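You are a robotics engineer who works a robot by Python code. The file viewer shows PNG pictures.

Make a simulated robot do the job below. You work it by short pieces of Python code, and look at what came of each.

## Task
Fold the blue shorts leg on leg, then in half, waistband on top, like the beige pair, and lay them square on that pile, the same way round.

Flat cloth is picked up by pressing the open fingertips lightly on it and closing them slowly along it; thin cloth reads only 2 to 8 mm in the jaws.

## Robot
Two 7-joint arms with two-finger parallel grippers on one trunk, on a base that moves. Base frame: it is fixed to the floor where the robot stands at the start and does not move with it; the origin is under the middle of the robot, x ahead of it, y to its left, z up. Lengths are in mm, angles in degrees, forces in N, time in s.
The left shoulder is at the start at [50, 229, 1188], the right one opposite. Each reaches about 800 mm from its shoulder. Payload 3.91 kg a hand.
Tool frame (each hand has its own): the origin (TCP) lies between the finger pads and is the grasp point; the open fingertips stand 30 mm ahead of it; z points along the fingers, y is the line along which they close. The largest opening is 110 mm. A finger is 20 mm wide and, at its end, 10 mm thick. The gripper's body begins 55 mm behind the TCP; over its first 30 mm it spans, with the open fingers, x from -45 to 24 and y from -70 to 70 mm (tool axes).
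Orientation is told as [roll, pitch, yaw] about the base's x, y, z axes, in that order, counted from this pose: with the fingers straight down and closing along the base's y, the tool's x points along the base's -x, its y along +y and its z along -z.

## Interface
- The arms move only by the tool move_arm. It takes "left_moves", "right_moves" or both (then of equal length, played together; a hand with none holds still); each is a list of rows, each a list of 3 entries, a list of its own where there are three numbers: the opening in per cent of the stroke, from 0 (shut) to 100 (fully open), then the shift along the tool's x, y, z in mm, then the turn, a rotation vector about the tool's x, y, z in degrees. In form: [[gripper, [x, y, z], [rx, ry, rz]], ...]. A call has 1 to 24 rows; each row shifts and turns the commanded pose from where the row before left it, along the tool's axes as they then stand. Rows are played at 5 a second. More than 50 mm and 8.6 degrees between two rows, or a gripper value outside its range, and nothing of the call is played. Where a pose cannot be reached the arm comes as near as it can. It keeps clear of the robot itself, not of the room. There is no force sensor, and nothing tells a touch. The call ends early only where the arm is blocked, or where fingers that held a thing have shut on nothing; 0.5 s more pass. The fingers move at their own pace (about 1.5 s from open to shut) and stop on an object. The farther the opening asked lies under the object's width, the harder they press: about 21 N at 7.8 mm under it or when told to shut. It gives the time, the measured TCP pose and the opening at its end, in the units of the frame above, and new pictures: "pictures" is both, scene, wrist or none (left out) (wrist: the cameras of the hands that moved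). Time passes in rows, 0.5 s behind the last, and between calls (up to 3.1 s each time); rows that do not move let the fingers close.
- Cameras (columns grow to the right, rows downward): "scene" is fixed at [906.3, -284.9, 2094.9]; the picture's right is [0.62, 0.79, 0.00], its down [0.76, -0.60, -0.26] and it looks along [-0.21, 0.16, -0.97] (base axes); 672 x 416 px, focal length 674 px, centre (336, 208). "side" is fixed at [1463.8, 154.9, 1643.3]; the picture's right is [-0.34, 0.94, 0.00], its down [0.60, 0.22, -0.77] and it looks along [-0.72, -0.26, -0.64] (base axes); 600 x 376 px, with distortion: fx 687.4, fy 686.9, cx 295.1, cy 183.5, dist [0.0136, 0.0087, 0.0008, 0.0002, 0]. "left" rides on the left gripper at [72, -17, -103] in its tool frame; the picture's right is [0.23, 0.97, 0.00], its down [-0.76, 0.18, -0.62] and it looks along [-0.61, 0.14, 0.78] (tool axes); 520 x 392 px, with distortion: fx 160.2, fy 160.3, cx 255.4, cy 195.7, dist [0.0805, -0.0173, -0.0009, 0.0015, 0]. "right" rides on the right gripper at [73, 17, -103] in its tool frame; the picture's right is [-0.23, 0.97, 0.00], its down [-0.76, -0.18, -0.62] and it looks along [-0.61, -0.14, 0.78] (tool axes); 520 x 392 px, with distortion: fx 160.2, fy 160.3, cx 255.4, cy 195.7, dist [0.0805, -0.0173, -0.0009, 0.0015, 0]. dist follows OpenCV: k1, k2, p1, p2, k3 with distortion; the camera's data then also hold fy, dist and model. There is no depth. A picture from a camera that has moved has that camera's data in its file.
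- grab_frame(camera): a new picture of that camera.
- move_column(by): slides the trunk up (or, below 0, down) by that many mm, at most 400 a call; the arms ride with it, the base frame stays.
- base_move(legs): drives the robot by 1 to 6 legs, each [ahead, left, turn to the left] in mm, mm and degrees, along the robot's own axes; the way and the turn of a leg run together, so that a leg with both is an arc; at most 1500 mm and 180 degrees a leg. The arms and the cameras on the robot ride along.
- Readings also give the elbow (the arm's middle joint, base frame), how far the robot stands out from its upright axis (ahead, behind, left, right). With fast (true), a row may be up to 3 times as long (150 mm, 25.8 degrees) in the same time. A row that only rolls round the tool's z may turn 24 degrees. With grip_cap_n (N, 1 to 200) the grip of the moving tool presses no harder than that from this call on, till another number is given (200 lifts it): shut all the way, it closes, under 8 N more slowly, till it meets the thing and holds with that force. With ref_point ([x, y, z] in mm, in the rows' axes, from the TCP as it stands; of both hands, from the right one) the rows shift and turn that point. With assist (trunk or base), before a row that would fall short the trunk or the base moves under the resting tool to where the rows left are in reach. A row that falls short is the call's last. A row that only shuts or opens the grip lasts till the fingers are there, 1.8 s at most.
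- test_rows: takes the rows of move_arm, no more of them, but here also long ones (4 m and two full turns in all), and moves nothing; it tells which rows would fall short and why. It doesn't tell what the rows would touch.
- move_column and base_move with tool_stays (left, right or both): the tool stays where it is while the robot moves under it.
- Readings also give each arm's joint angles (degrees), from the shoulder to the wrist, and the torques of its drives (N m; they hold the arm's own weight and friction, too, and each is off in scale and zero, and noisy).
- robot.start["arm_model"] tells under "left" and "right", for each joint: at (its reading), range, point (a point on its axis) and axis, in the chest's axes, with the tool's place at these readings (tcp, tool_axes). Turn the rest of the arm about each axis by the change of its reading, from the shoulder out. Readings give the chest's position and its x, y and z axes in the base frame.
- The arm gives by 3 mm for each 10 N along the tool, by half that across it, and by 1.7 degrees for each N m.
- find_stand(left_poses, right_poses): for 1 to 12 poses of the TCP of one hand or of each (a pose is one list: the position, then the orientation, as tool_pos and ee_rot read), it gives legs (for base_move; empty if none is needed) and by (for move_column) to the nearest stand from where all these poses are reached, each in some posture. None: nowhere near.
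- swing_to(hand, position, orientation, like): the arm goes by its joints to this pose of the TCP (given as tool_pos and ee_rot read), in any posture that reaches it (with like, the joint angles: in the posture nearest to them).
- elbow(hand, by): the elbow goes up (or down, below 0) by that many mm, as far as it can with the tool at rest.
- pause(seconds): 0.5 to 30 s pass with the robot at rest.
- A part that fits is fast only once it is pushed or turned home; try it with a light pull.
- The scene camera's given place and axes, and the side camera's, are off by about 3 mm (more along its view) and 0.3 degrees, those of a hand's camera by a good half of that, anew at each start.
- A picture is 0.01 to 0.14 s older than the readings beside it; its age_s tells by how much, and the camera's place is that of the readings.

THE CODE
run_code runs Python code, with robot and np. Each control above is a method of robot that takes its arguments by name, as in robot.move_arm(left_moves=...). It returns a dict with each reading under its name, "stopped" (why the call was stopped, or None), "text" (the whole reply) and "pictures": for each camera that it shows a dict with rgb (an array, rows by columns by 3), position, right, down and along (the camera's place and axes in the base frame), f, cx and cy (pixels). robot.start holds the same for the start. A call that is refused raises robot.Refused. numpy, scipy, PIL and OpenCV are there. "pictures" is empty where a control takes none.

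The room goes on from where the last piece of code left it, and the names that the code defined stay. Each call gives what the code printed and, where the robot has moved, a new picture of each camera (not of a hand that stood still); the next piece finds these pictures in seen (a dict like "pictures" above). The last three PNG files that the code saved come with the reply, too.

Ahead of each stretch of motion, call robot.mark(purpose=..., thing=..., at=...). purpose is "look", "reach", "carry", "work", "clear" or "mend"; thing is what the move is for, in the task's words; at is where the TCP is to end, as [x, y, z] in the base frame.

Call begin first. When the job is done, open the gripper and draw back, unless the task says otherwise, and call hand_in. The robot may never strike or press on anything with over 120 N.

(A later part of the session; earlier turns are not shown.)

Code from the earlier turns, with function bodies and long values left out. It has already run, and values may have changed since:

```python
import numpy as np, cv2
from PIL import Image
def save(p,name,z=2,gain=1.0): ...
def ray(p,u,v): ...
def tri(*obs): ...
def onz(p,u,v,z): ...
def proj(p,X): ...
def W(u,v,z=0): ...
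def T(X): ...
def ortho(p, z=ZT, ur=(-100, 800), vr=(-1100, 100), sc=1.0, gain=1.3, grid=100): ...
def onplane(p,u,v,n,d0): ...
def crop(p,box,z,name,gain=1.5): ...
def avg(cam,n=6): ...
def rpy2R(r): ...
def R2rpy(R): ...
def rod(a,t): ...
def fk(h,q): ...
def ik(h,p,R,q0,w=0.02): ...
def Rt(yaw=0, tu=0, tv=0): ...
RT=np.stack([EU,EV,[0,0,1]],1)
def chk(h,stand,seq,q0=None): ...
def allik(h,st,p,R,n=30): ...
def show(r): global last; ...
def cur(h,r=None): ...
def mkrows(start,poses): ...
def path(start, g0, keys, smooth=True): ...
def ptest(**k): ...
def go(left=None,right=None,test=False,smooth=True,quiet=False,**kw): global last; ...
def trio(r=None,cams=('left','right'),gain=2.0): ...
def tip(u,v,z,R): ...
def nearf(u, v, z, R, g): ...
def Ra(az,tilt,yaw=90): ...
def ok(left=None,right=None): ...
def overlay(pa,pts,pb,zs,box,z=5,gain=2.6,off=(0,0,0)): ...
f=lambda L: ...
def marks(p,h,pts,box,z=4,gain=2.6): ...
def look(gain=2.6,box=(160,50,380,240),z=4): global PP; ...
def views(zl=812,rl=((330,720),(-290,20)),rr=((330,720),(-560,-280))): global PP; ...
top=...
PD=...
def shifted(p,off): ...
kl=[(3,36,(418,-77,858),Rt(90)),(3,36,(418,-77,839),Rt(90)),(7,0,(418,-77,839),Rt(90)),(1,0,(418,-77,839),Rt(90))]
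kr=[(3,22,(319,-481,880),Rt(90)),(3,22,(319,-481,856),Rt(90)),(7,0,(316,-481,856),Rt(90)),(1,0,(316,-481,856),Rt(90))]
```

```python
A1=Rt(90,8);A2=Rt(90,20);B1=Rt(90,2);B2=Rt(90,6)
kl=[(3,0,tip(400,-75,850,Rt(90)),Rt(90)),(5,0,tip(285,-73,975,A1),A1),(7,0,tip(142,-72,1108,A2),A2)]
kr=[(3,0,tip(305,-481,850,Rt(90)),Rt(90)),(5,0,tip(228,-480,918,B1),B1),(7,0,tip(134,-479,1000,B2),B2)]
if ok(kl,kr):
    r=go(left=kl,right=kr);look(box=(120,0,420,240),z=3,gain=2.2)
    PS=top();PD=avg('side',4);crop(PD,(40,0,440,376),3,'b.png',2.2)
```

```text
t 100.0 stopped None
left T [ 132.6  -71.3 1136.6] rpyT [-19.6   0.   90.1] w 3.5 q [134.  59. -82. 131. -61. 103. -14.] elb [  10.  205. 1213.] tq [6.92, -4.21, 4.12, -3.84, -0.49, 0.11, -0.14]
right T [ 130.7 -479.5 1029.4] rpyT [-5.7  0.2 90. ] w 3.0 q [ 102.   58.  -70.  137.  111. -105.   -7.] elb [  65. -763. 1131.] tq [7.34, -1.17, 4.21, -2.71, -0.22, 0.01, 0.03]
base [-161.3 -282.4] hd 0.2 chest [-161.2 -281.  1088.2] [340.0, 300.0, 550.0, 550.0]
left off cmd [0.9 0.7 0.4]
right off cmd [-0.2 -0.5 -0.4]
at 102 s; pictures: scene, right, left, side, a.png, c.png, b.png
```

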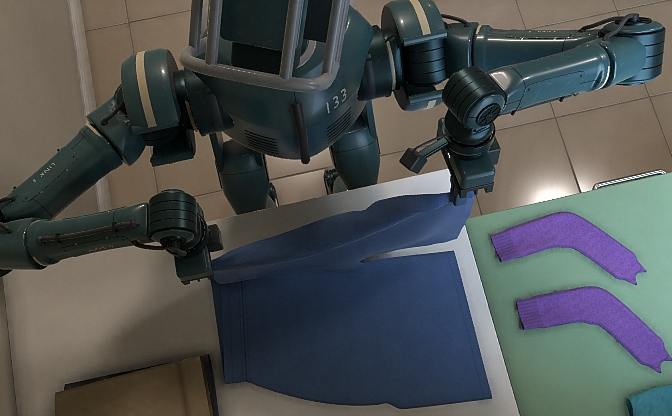

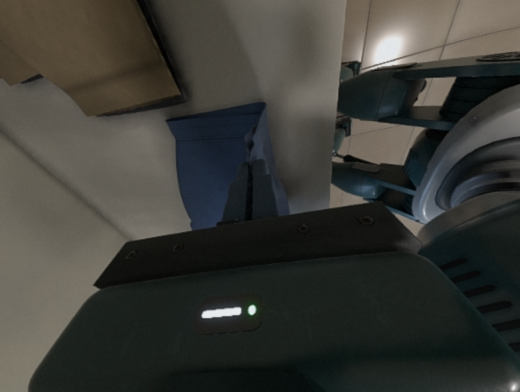

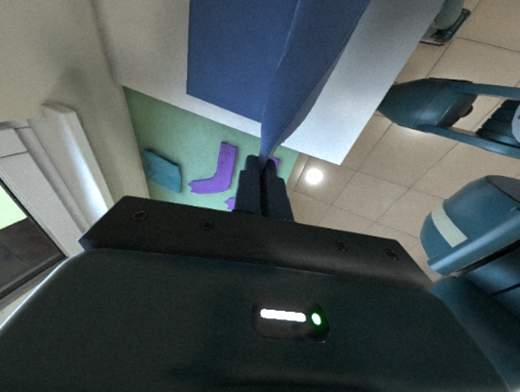

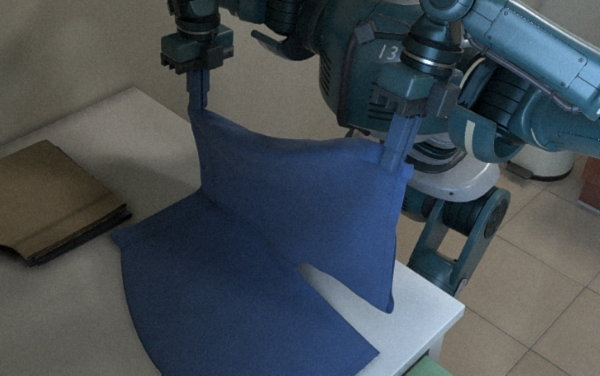

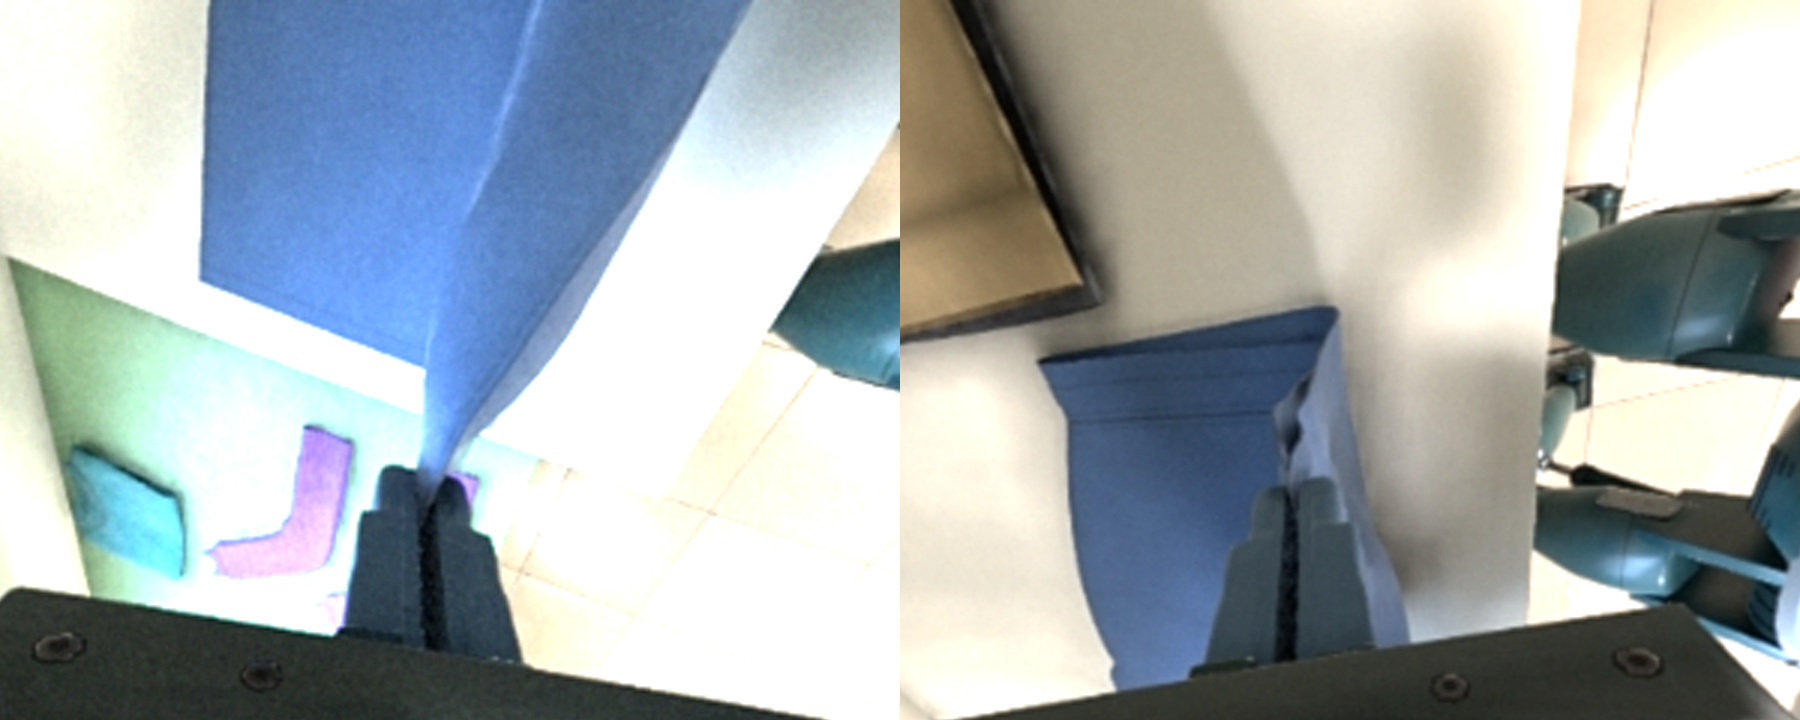

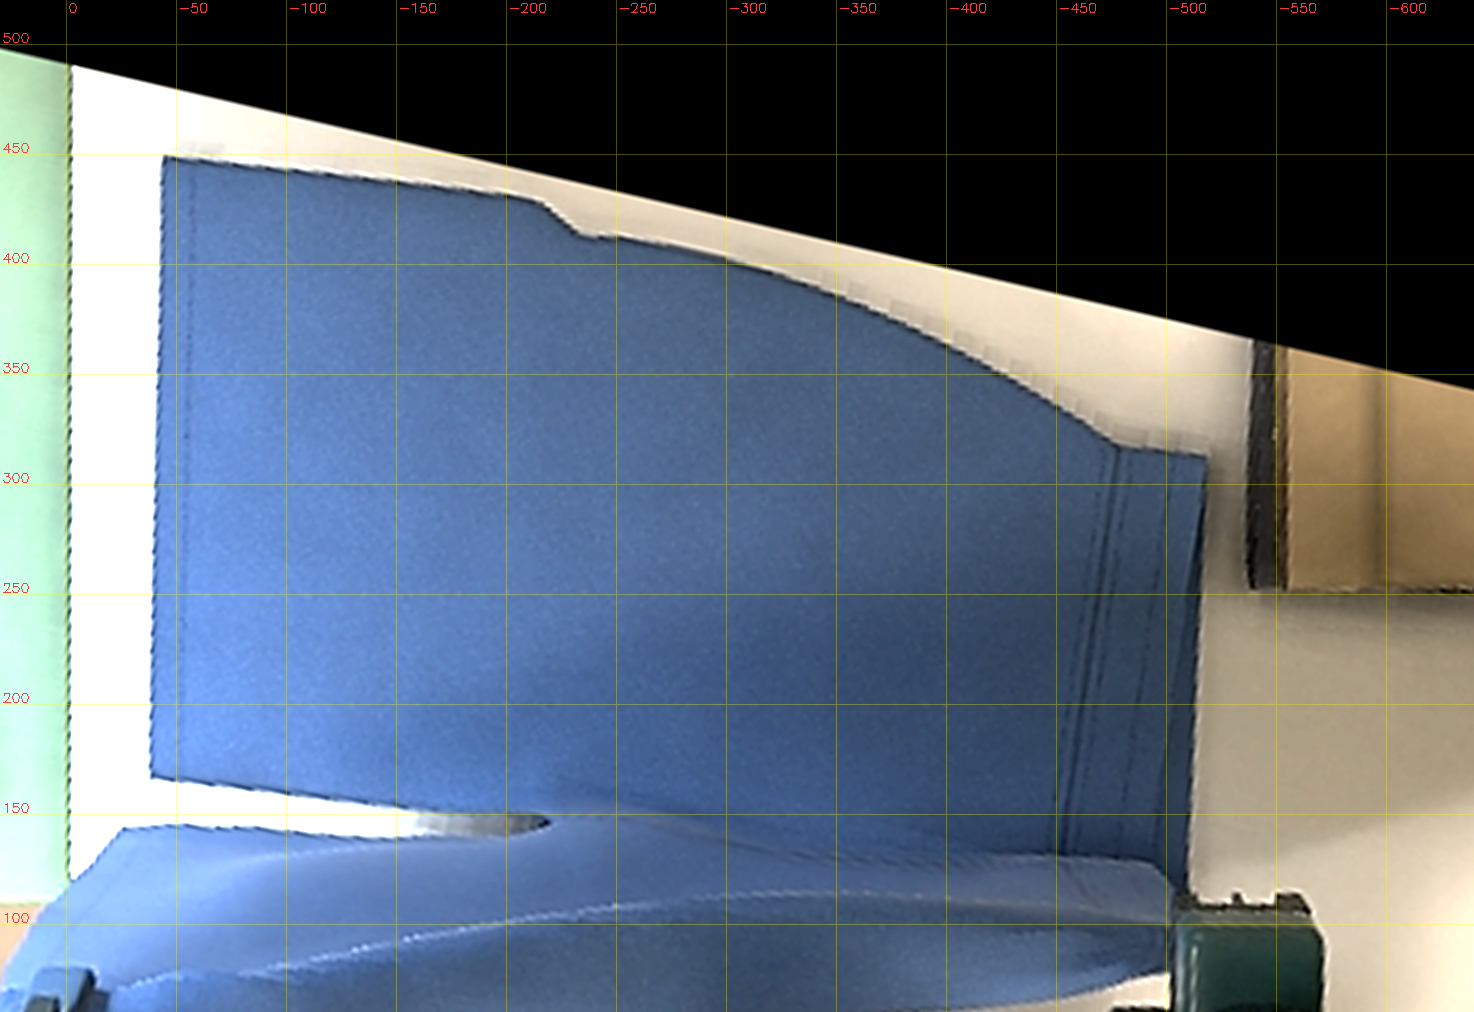

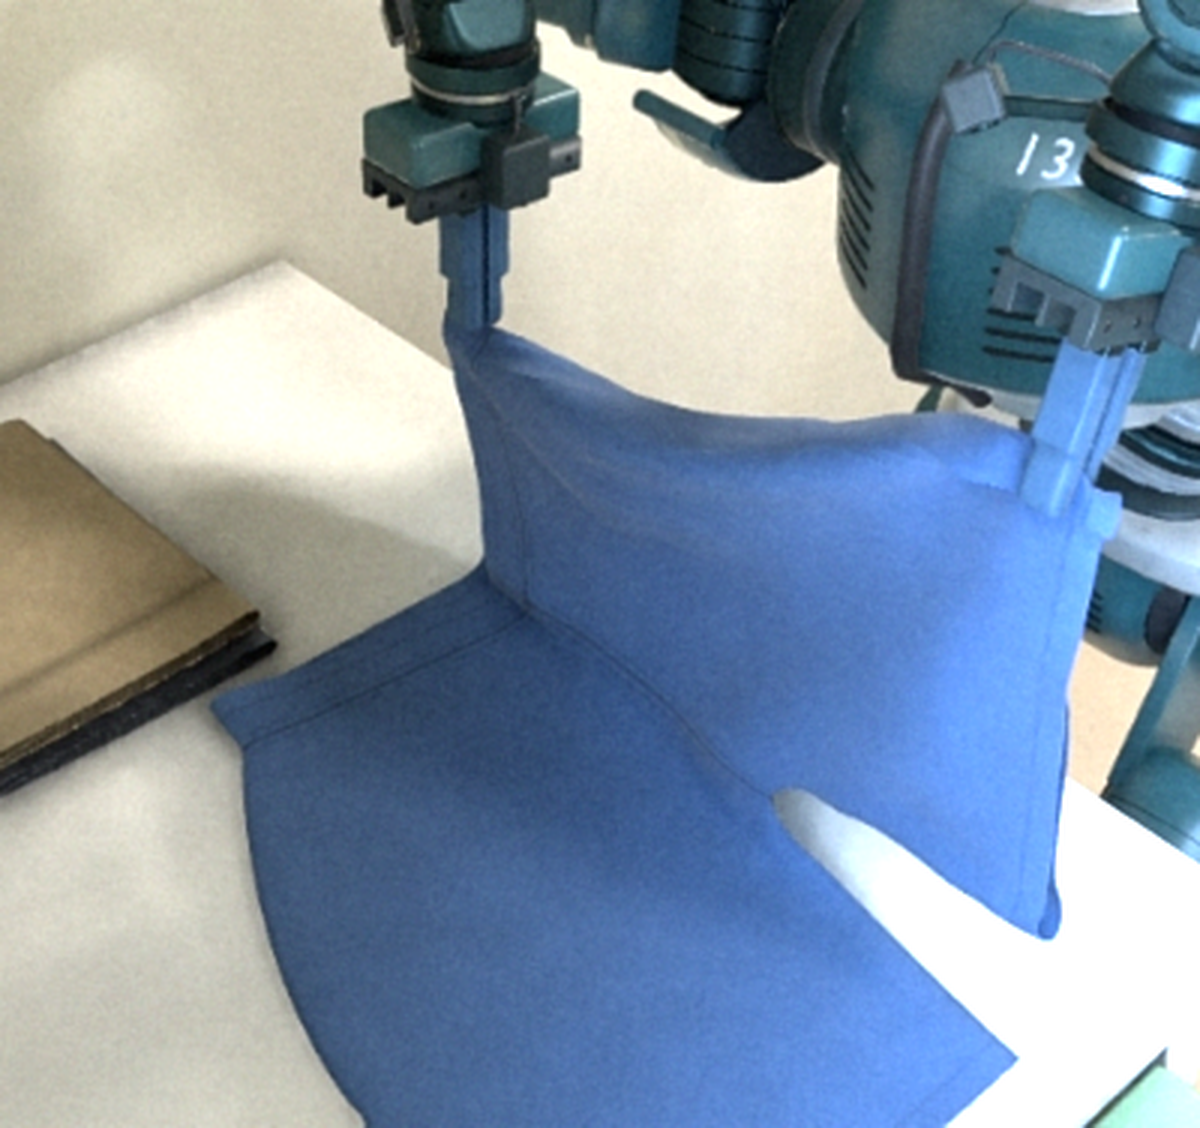

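```python
def o2px(p,u,v,z): return proj(p,W(u,v,z))[0]
for sc_uv,sp in[((143,-26),(40+1046/3-.5,938/3-.5)),((146,-220),(40+774/3-.5,796/3-.5)),((167,-38),(40+1017/3-.5,1057/3-.5))]:
    X,e=tri((PS,*o2px(PS,*sc_uv,805)),(PD,*sp));print(T(X),e)
for tl,tr in[(-15,-15),(-10,-10),(0,-5)]:
    A1=Rt(90,tl);B1=Rt(90,tr)
    kl=[(10,0,tip(290,-68,951,A1),A1)];kr=[(10,0,tip(222,-482,903,B1),B1)]
    print(tl,tr,ok(kl,kr))
    for t2,t3 in[(-10,-30),(-5,-20),(0,-12)]:
        A2=Rt(90,t2);B2=Rt(90,t3)
        print('  ',t2,ok(kl+[(8,0,tip(425,-70,818,A2),A2)]),t3,ok(None,kr+[(8,0,tip(305,-484,820,B2),B2)]))
```

```text
[153.8 -40.5 873.5] [1.8, 1.8]
[ 151.2 -222.4  832.4] [0.3, 0.3]
[166.6 -36.9 797.8] [0.7, 0.7]
-15 -15 True
   -10 True -30 True
   -5 True -20 True
   0 True -12 True
-10 -10 True
   -10 True -30 True
   -5 True -20 True
   0 True -12 True
0 -5 True
   -10 True -30 True
   -5 True -20 True
   0 True -12 True
at 102 s; pictures: scene, side
```

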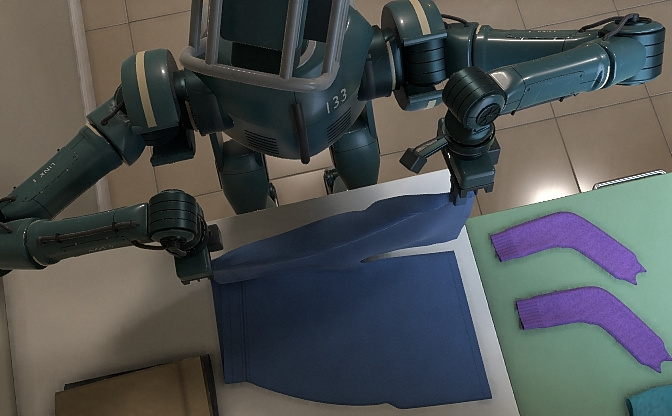

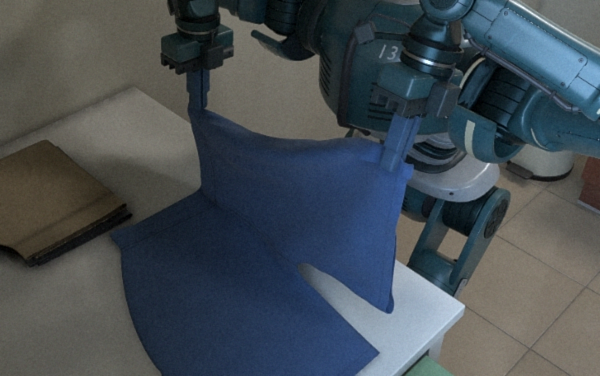

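```python
A0=Rt(90,10);B0=Rt(90,2);A1=Rt(90,-15);B1=Rt(90,-15)
kl=[(4,0,tip(175,-72,1050,A0),A0),(7,0,tip(280,-72,950,A1),A1)];kr=[(4,0,tip(152,-480,973,B0),B0),(7,0,tip(222,-482,903,B1),B1)]
if ok(kl,kr):
    robot.mark(purpose='work',thing='fold the blue shorts leg on leg',at=W(428,-72,848).tolist())
    r=go(left=kl,right=kr);look(box=(120,0,420,240),z=3,gain=2.2)
    PS=top();PD=avg('side',4);crop(PD,(40,60,440,376),3,'b.png',2.2)
```

```text
t 105.1 stopped None
left T [288.9 -71.9 979.4] rpyT [14.9  0.  90.2] w 3.5 q [105.  41. -98.  91. -67. 101. -40.] elb [ 125.  139. 1151.] tq [13.54, -2.33, 6.07, -0.87, 0.24, 0.35, -0.21]
right T [ 229.7 -482.7  931.2] rpyT [14.8  0.1 90.1] w 3.0 q [  86.   49.  -80.  108.  103. -104.  -28.] elb [ 110. -729. 1078.] tq [10.62, -0.91, 5.73, -0.5, 0.34, -0.33, -0.09]
base [-161.4 -282.5] hd 0.2 chest [-161.4 -281.  1088.7] [560.0, 300.0, 490.0, 510.0]
left off cmd [1.2 0.1 0.4]
right off cmd [-0.  -0.7 -0.8]
at 106 s; pictures: scene, right, left, side, a.png, c.png, b.png
```

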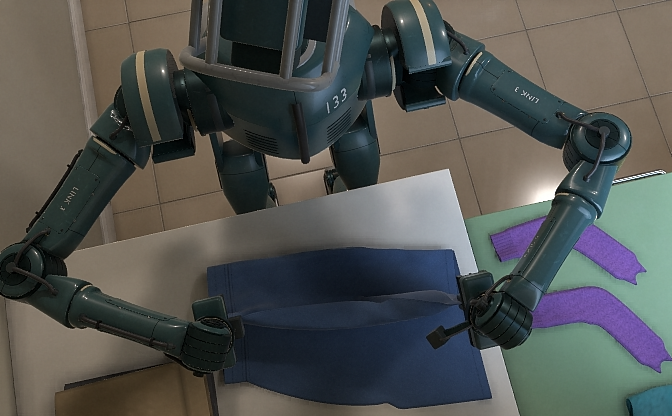

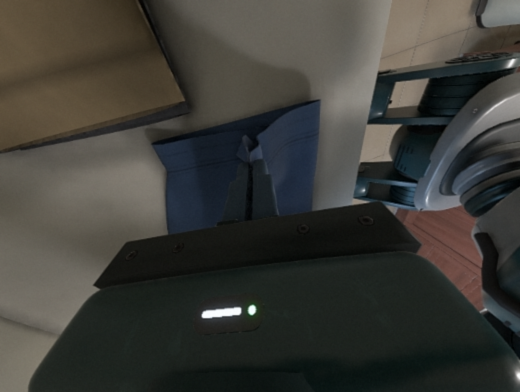

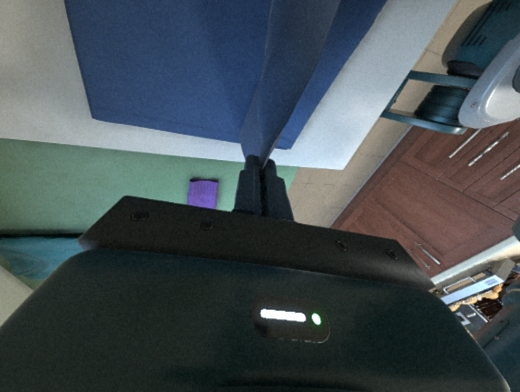

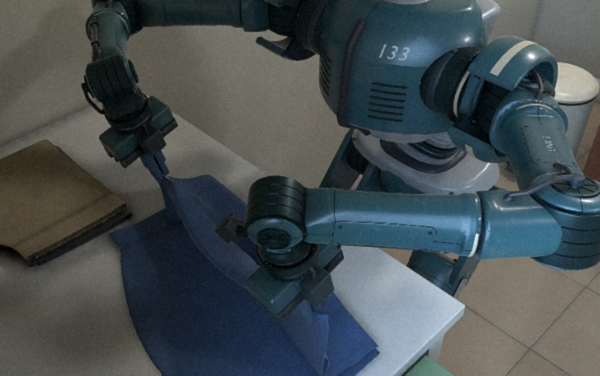

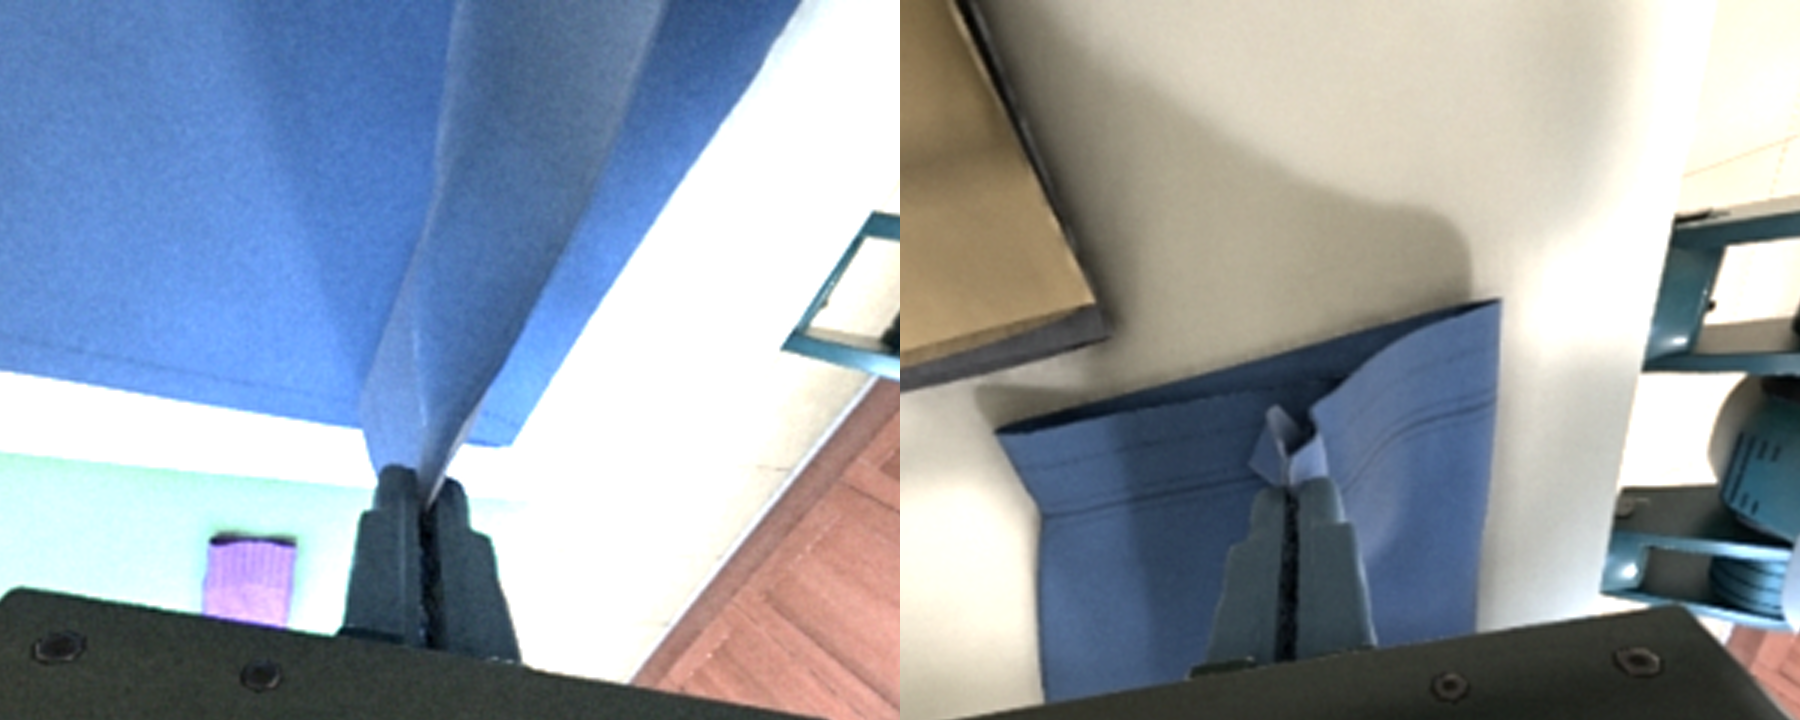

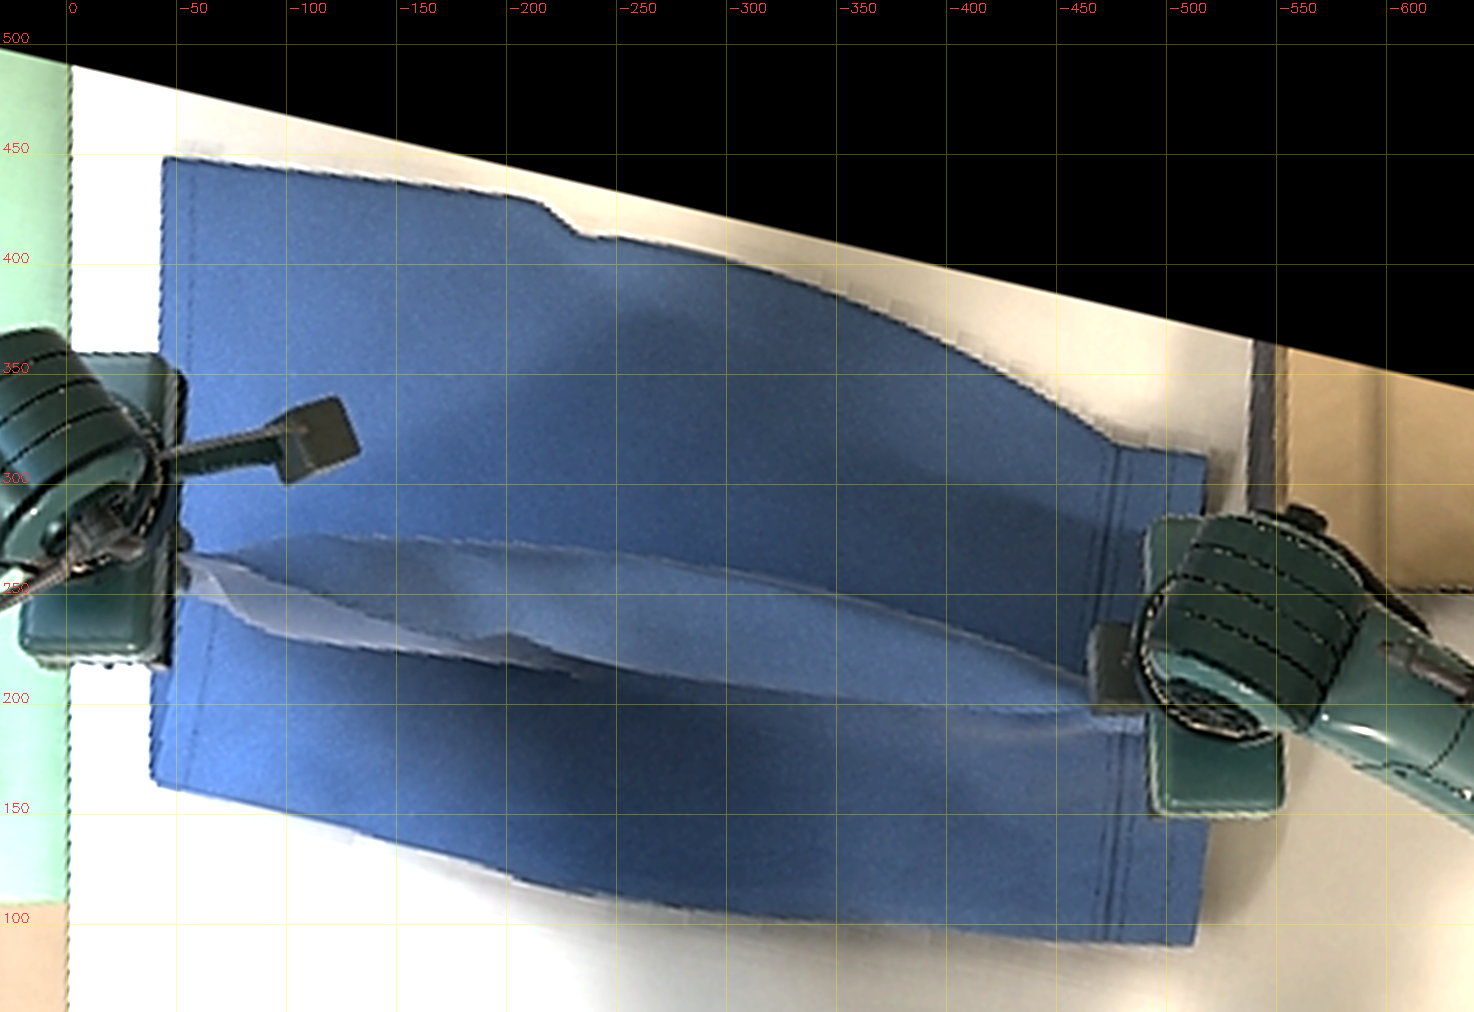

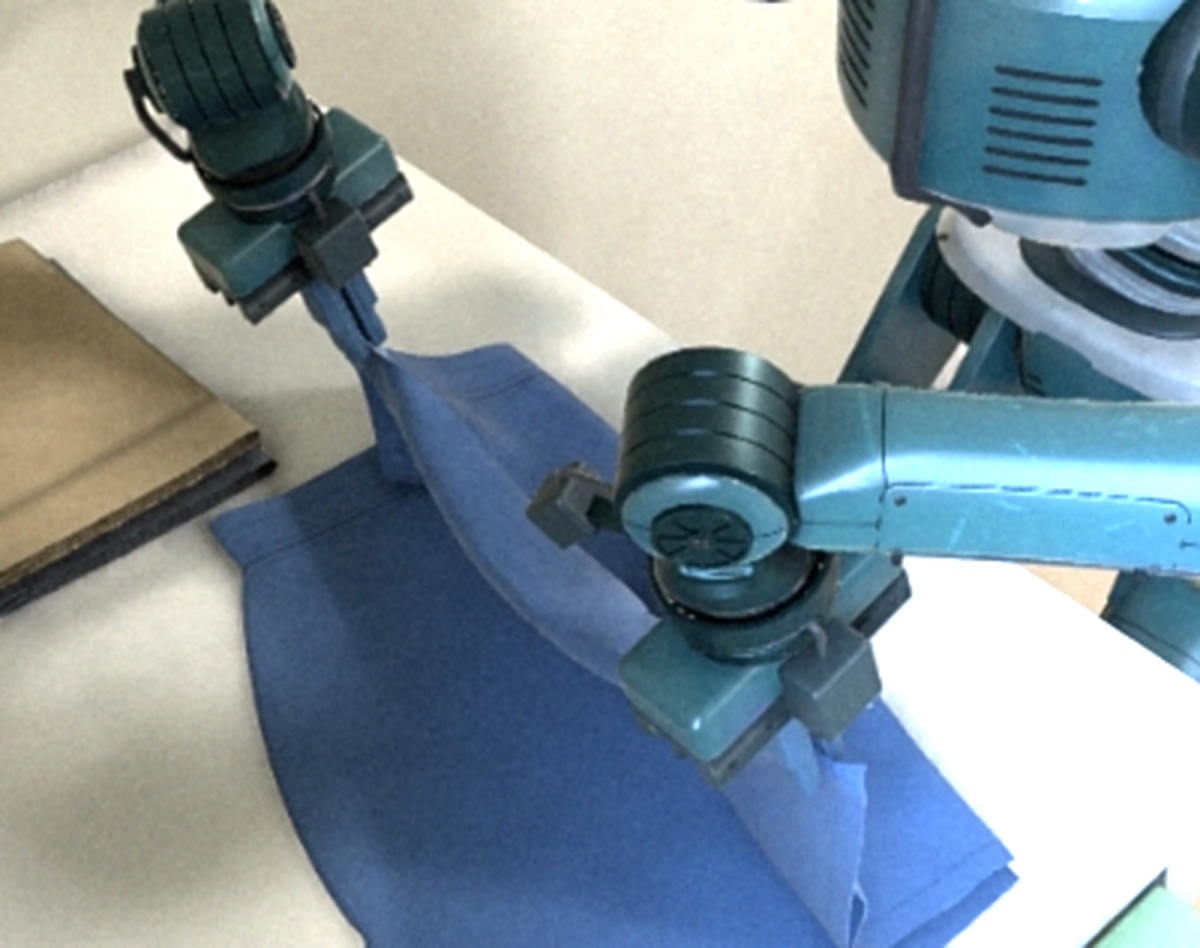

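```python
A1=Rt(90,-15);B1=Rt(90,-22)
kl=[(5,0,tip(312,-71,930,A1),A1)];kr=[(5,0,tip(268,-483,888,B1),B1)]
if ok(kl,kr):
    r=go(left=kl,right=kr);look(box=(120,0,420,240),z=3,gain=2.2)
    PS=top();PD=avg('side',4);crop(PD,(40,60,440,376),3,'b.png',2.2)
```

```text
t 107.5 stopped None
left T [319.7 -71.1 959. ] rpyT [14.9  0.  90.1] w 3.5 q [103.  38. -99.  82. -69. 100. -45.] elb [ 139.  123. 1141.] tq [15.44, -0.29, 5.97, -0.22, 0.01, 0.18, -0.1]
right T [ 278.6 -483.   915.5] rpyT [21.7  0.  90.2] w 3.0 q [  89.   41.  -88.   90.  106. -106.  -38.] elb [ 138. -696. 1083.] tq [11.42, -0.38, 5.68, -0.24, 0.1, -0.35, 0.0]
base [-161.3 -282.4] hd 0.2 chest [-161.7 -280.9 1087.3] [590.0, 300.0, 470.0, 480.0]
left off cmd [-0.1 -0.1  0. ]
right off cmd [-0.7 -0.  -0.3]
at 108 s; pictures: scene, right, left, side, a.png, c.png, b.png
```

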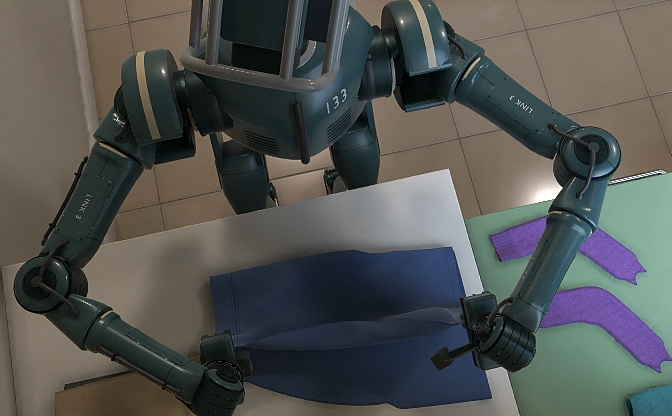

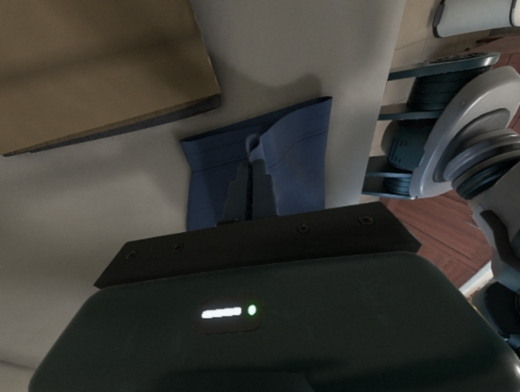

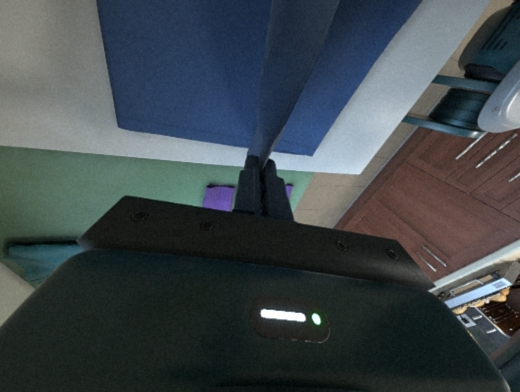

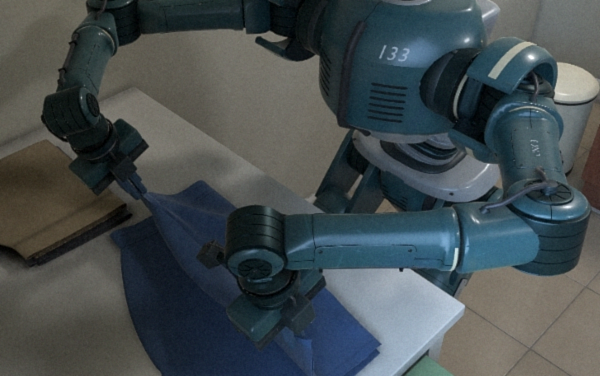

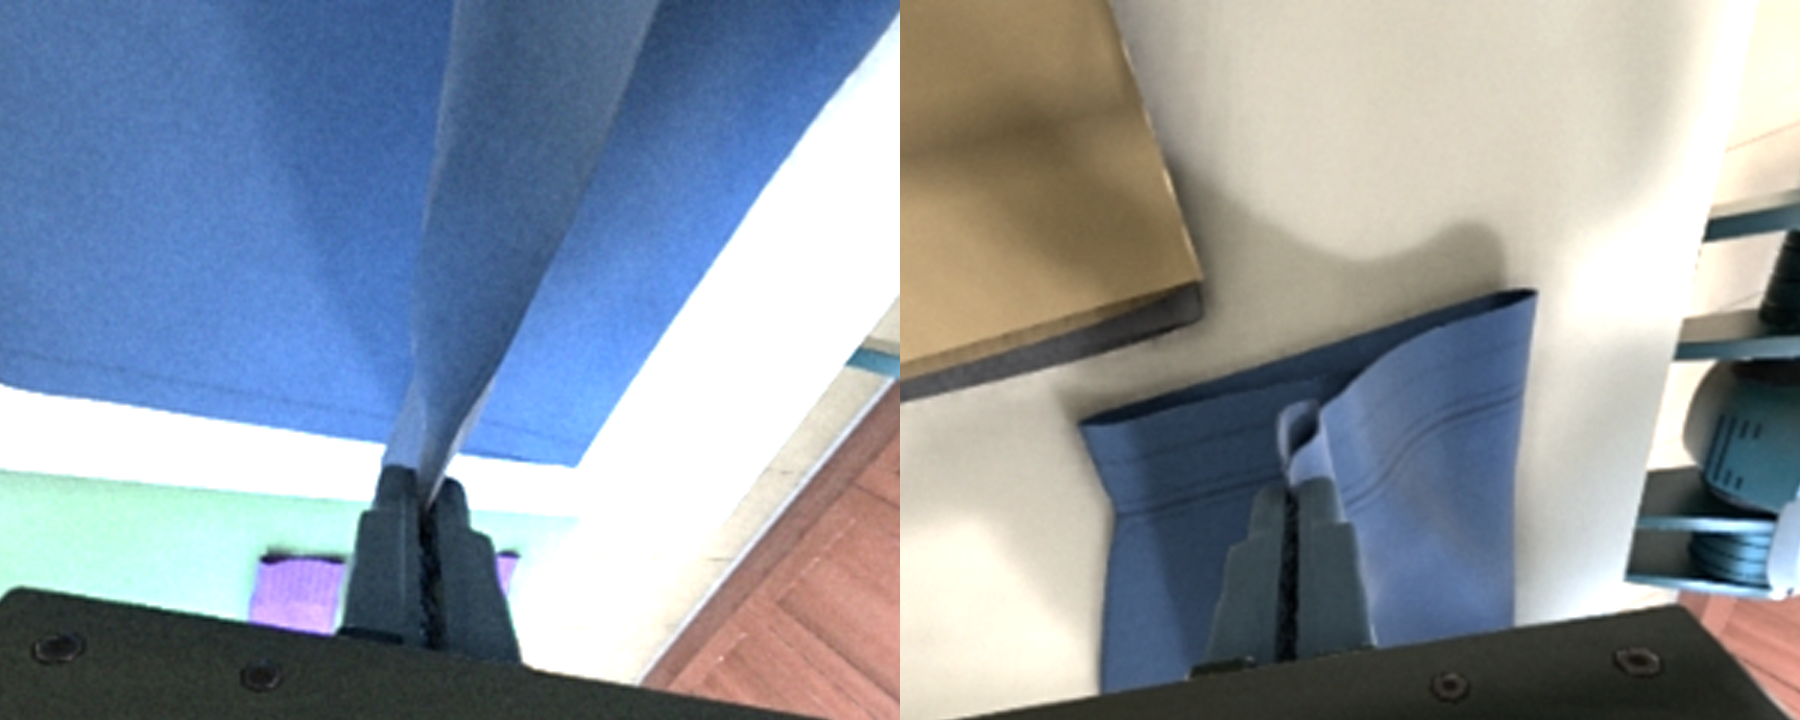

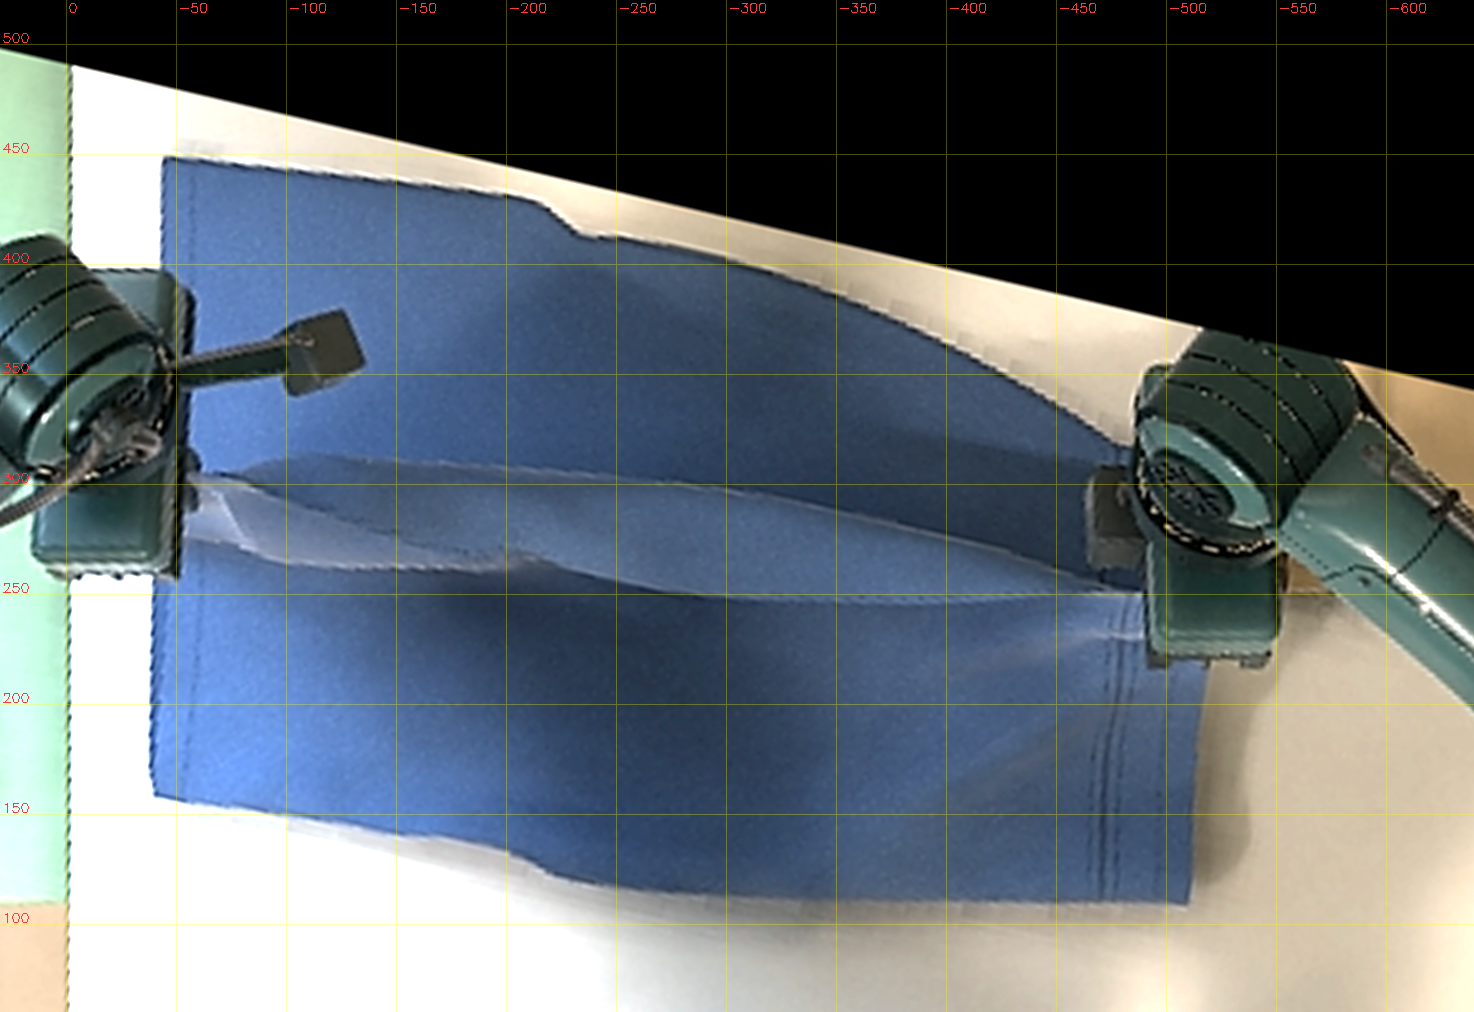

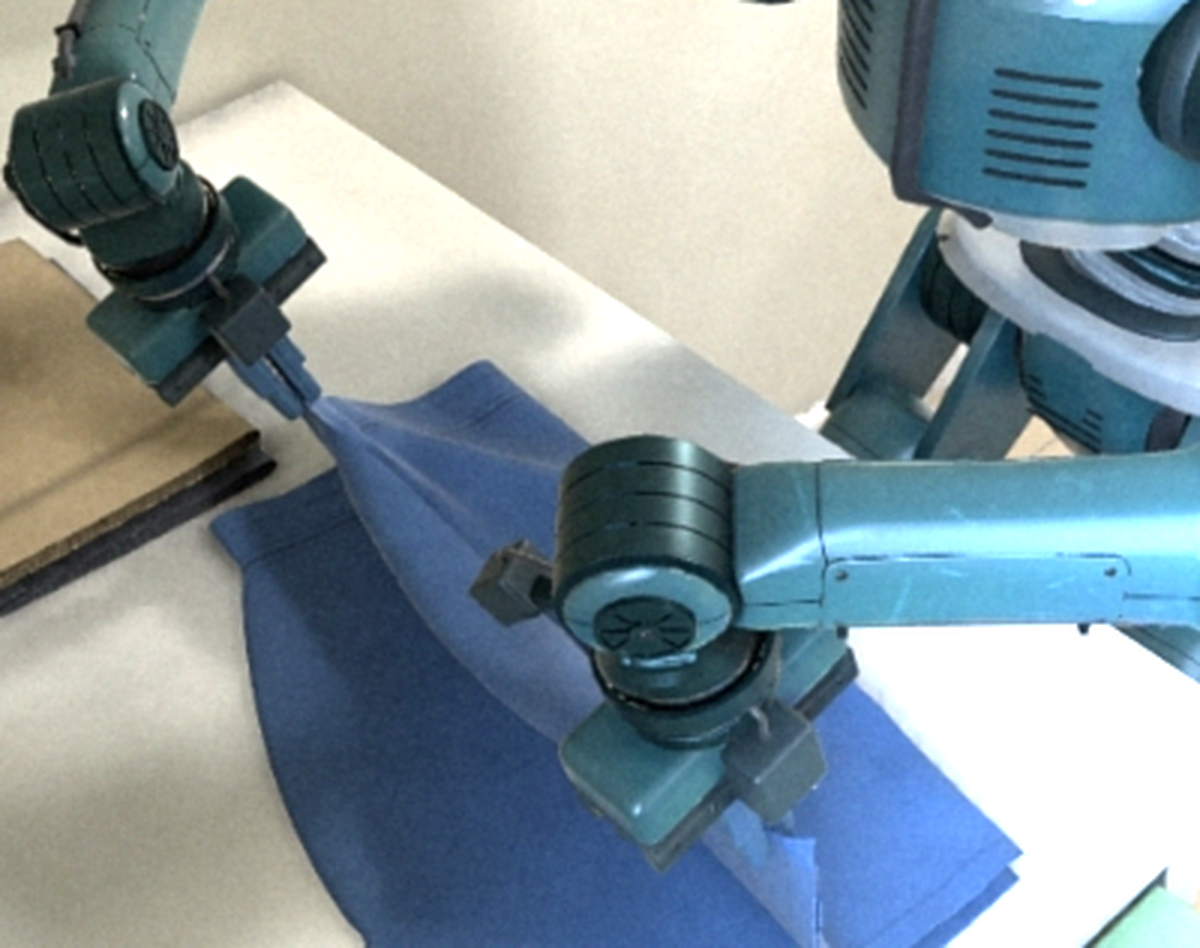

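```python
A1=Rt(90,-13);A2=Rt(90,-9);B1=Rt(90,-28);B2=Rt(90,-34)
kl=[(5,0,tip(385,-72,880,A1),A1),(5,0,tip(433,-72,822,A2),A2)];kr=[(5,0,tip(302,-485,855,B1),B1),(5,0,tip(318,-486,824,B2),B2)]
if ok(kl,kr):
    r=go(left=kl,right=kr);look(box=(120,0,420,240),z=3,gain=2.2)
    PS=top();PD=avg('side',4);crop(PD,(40,120,440,376),3,'b.png',2.2)
```

```text
t 110.5 stopped None
left T [438.3 -71.7 851.5] rpyT [ 9.2  0.2 90.2] w 3.5 q [  90.   18. -103.   42.  -76.   90.  -67.] elb [ 188.   28. 1081.] tq [18.76, 0.38, 3.81, -0.89, -0.29, -0.04, -0.03]
right T [ 334.6 -486.6  848.2] rpyT [33.7  0.2 89.9] w 3.0 q [  84.   25.  -95.   56.  108. -110.  -57.] elb [ 177. -623. 1055.] tq [13.96, 0.01, 4.38, -0.15, 0.18, -0.56, 0.04]
base [-161.3 -282.4] hd 0.2 chest [-161.7 -280.8 1085.5] [680.0, 300.0, 370.0, 410.0]
left off cmd [ 0.6  0.3 -0.1]
right off cmd [-0.2 -0.6 -0.7]
at 111 s; pictures: scene, right, left, side, a.png, c.png, b.png
```

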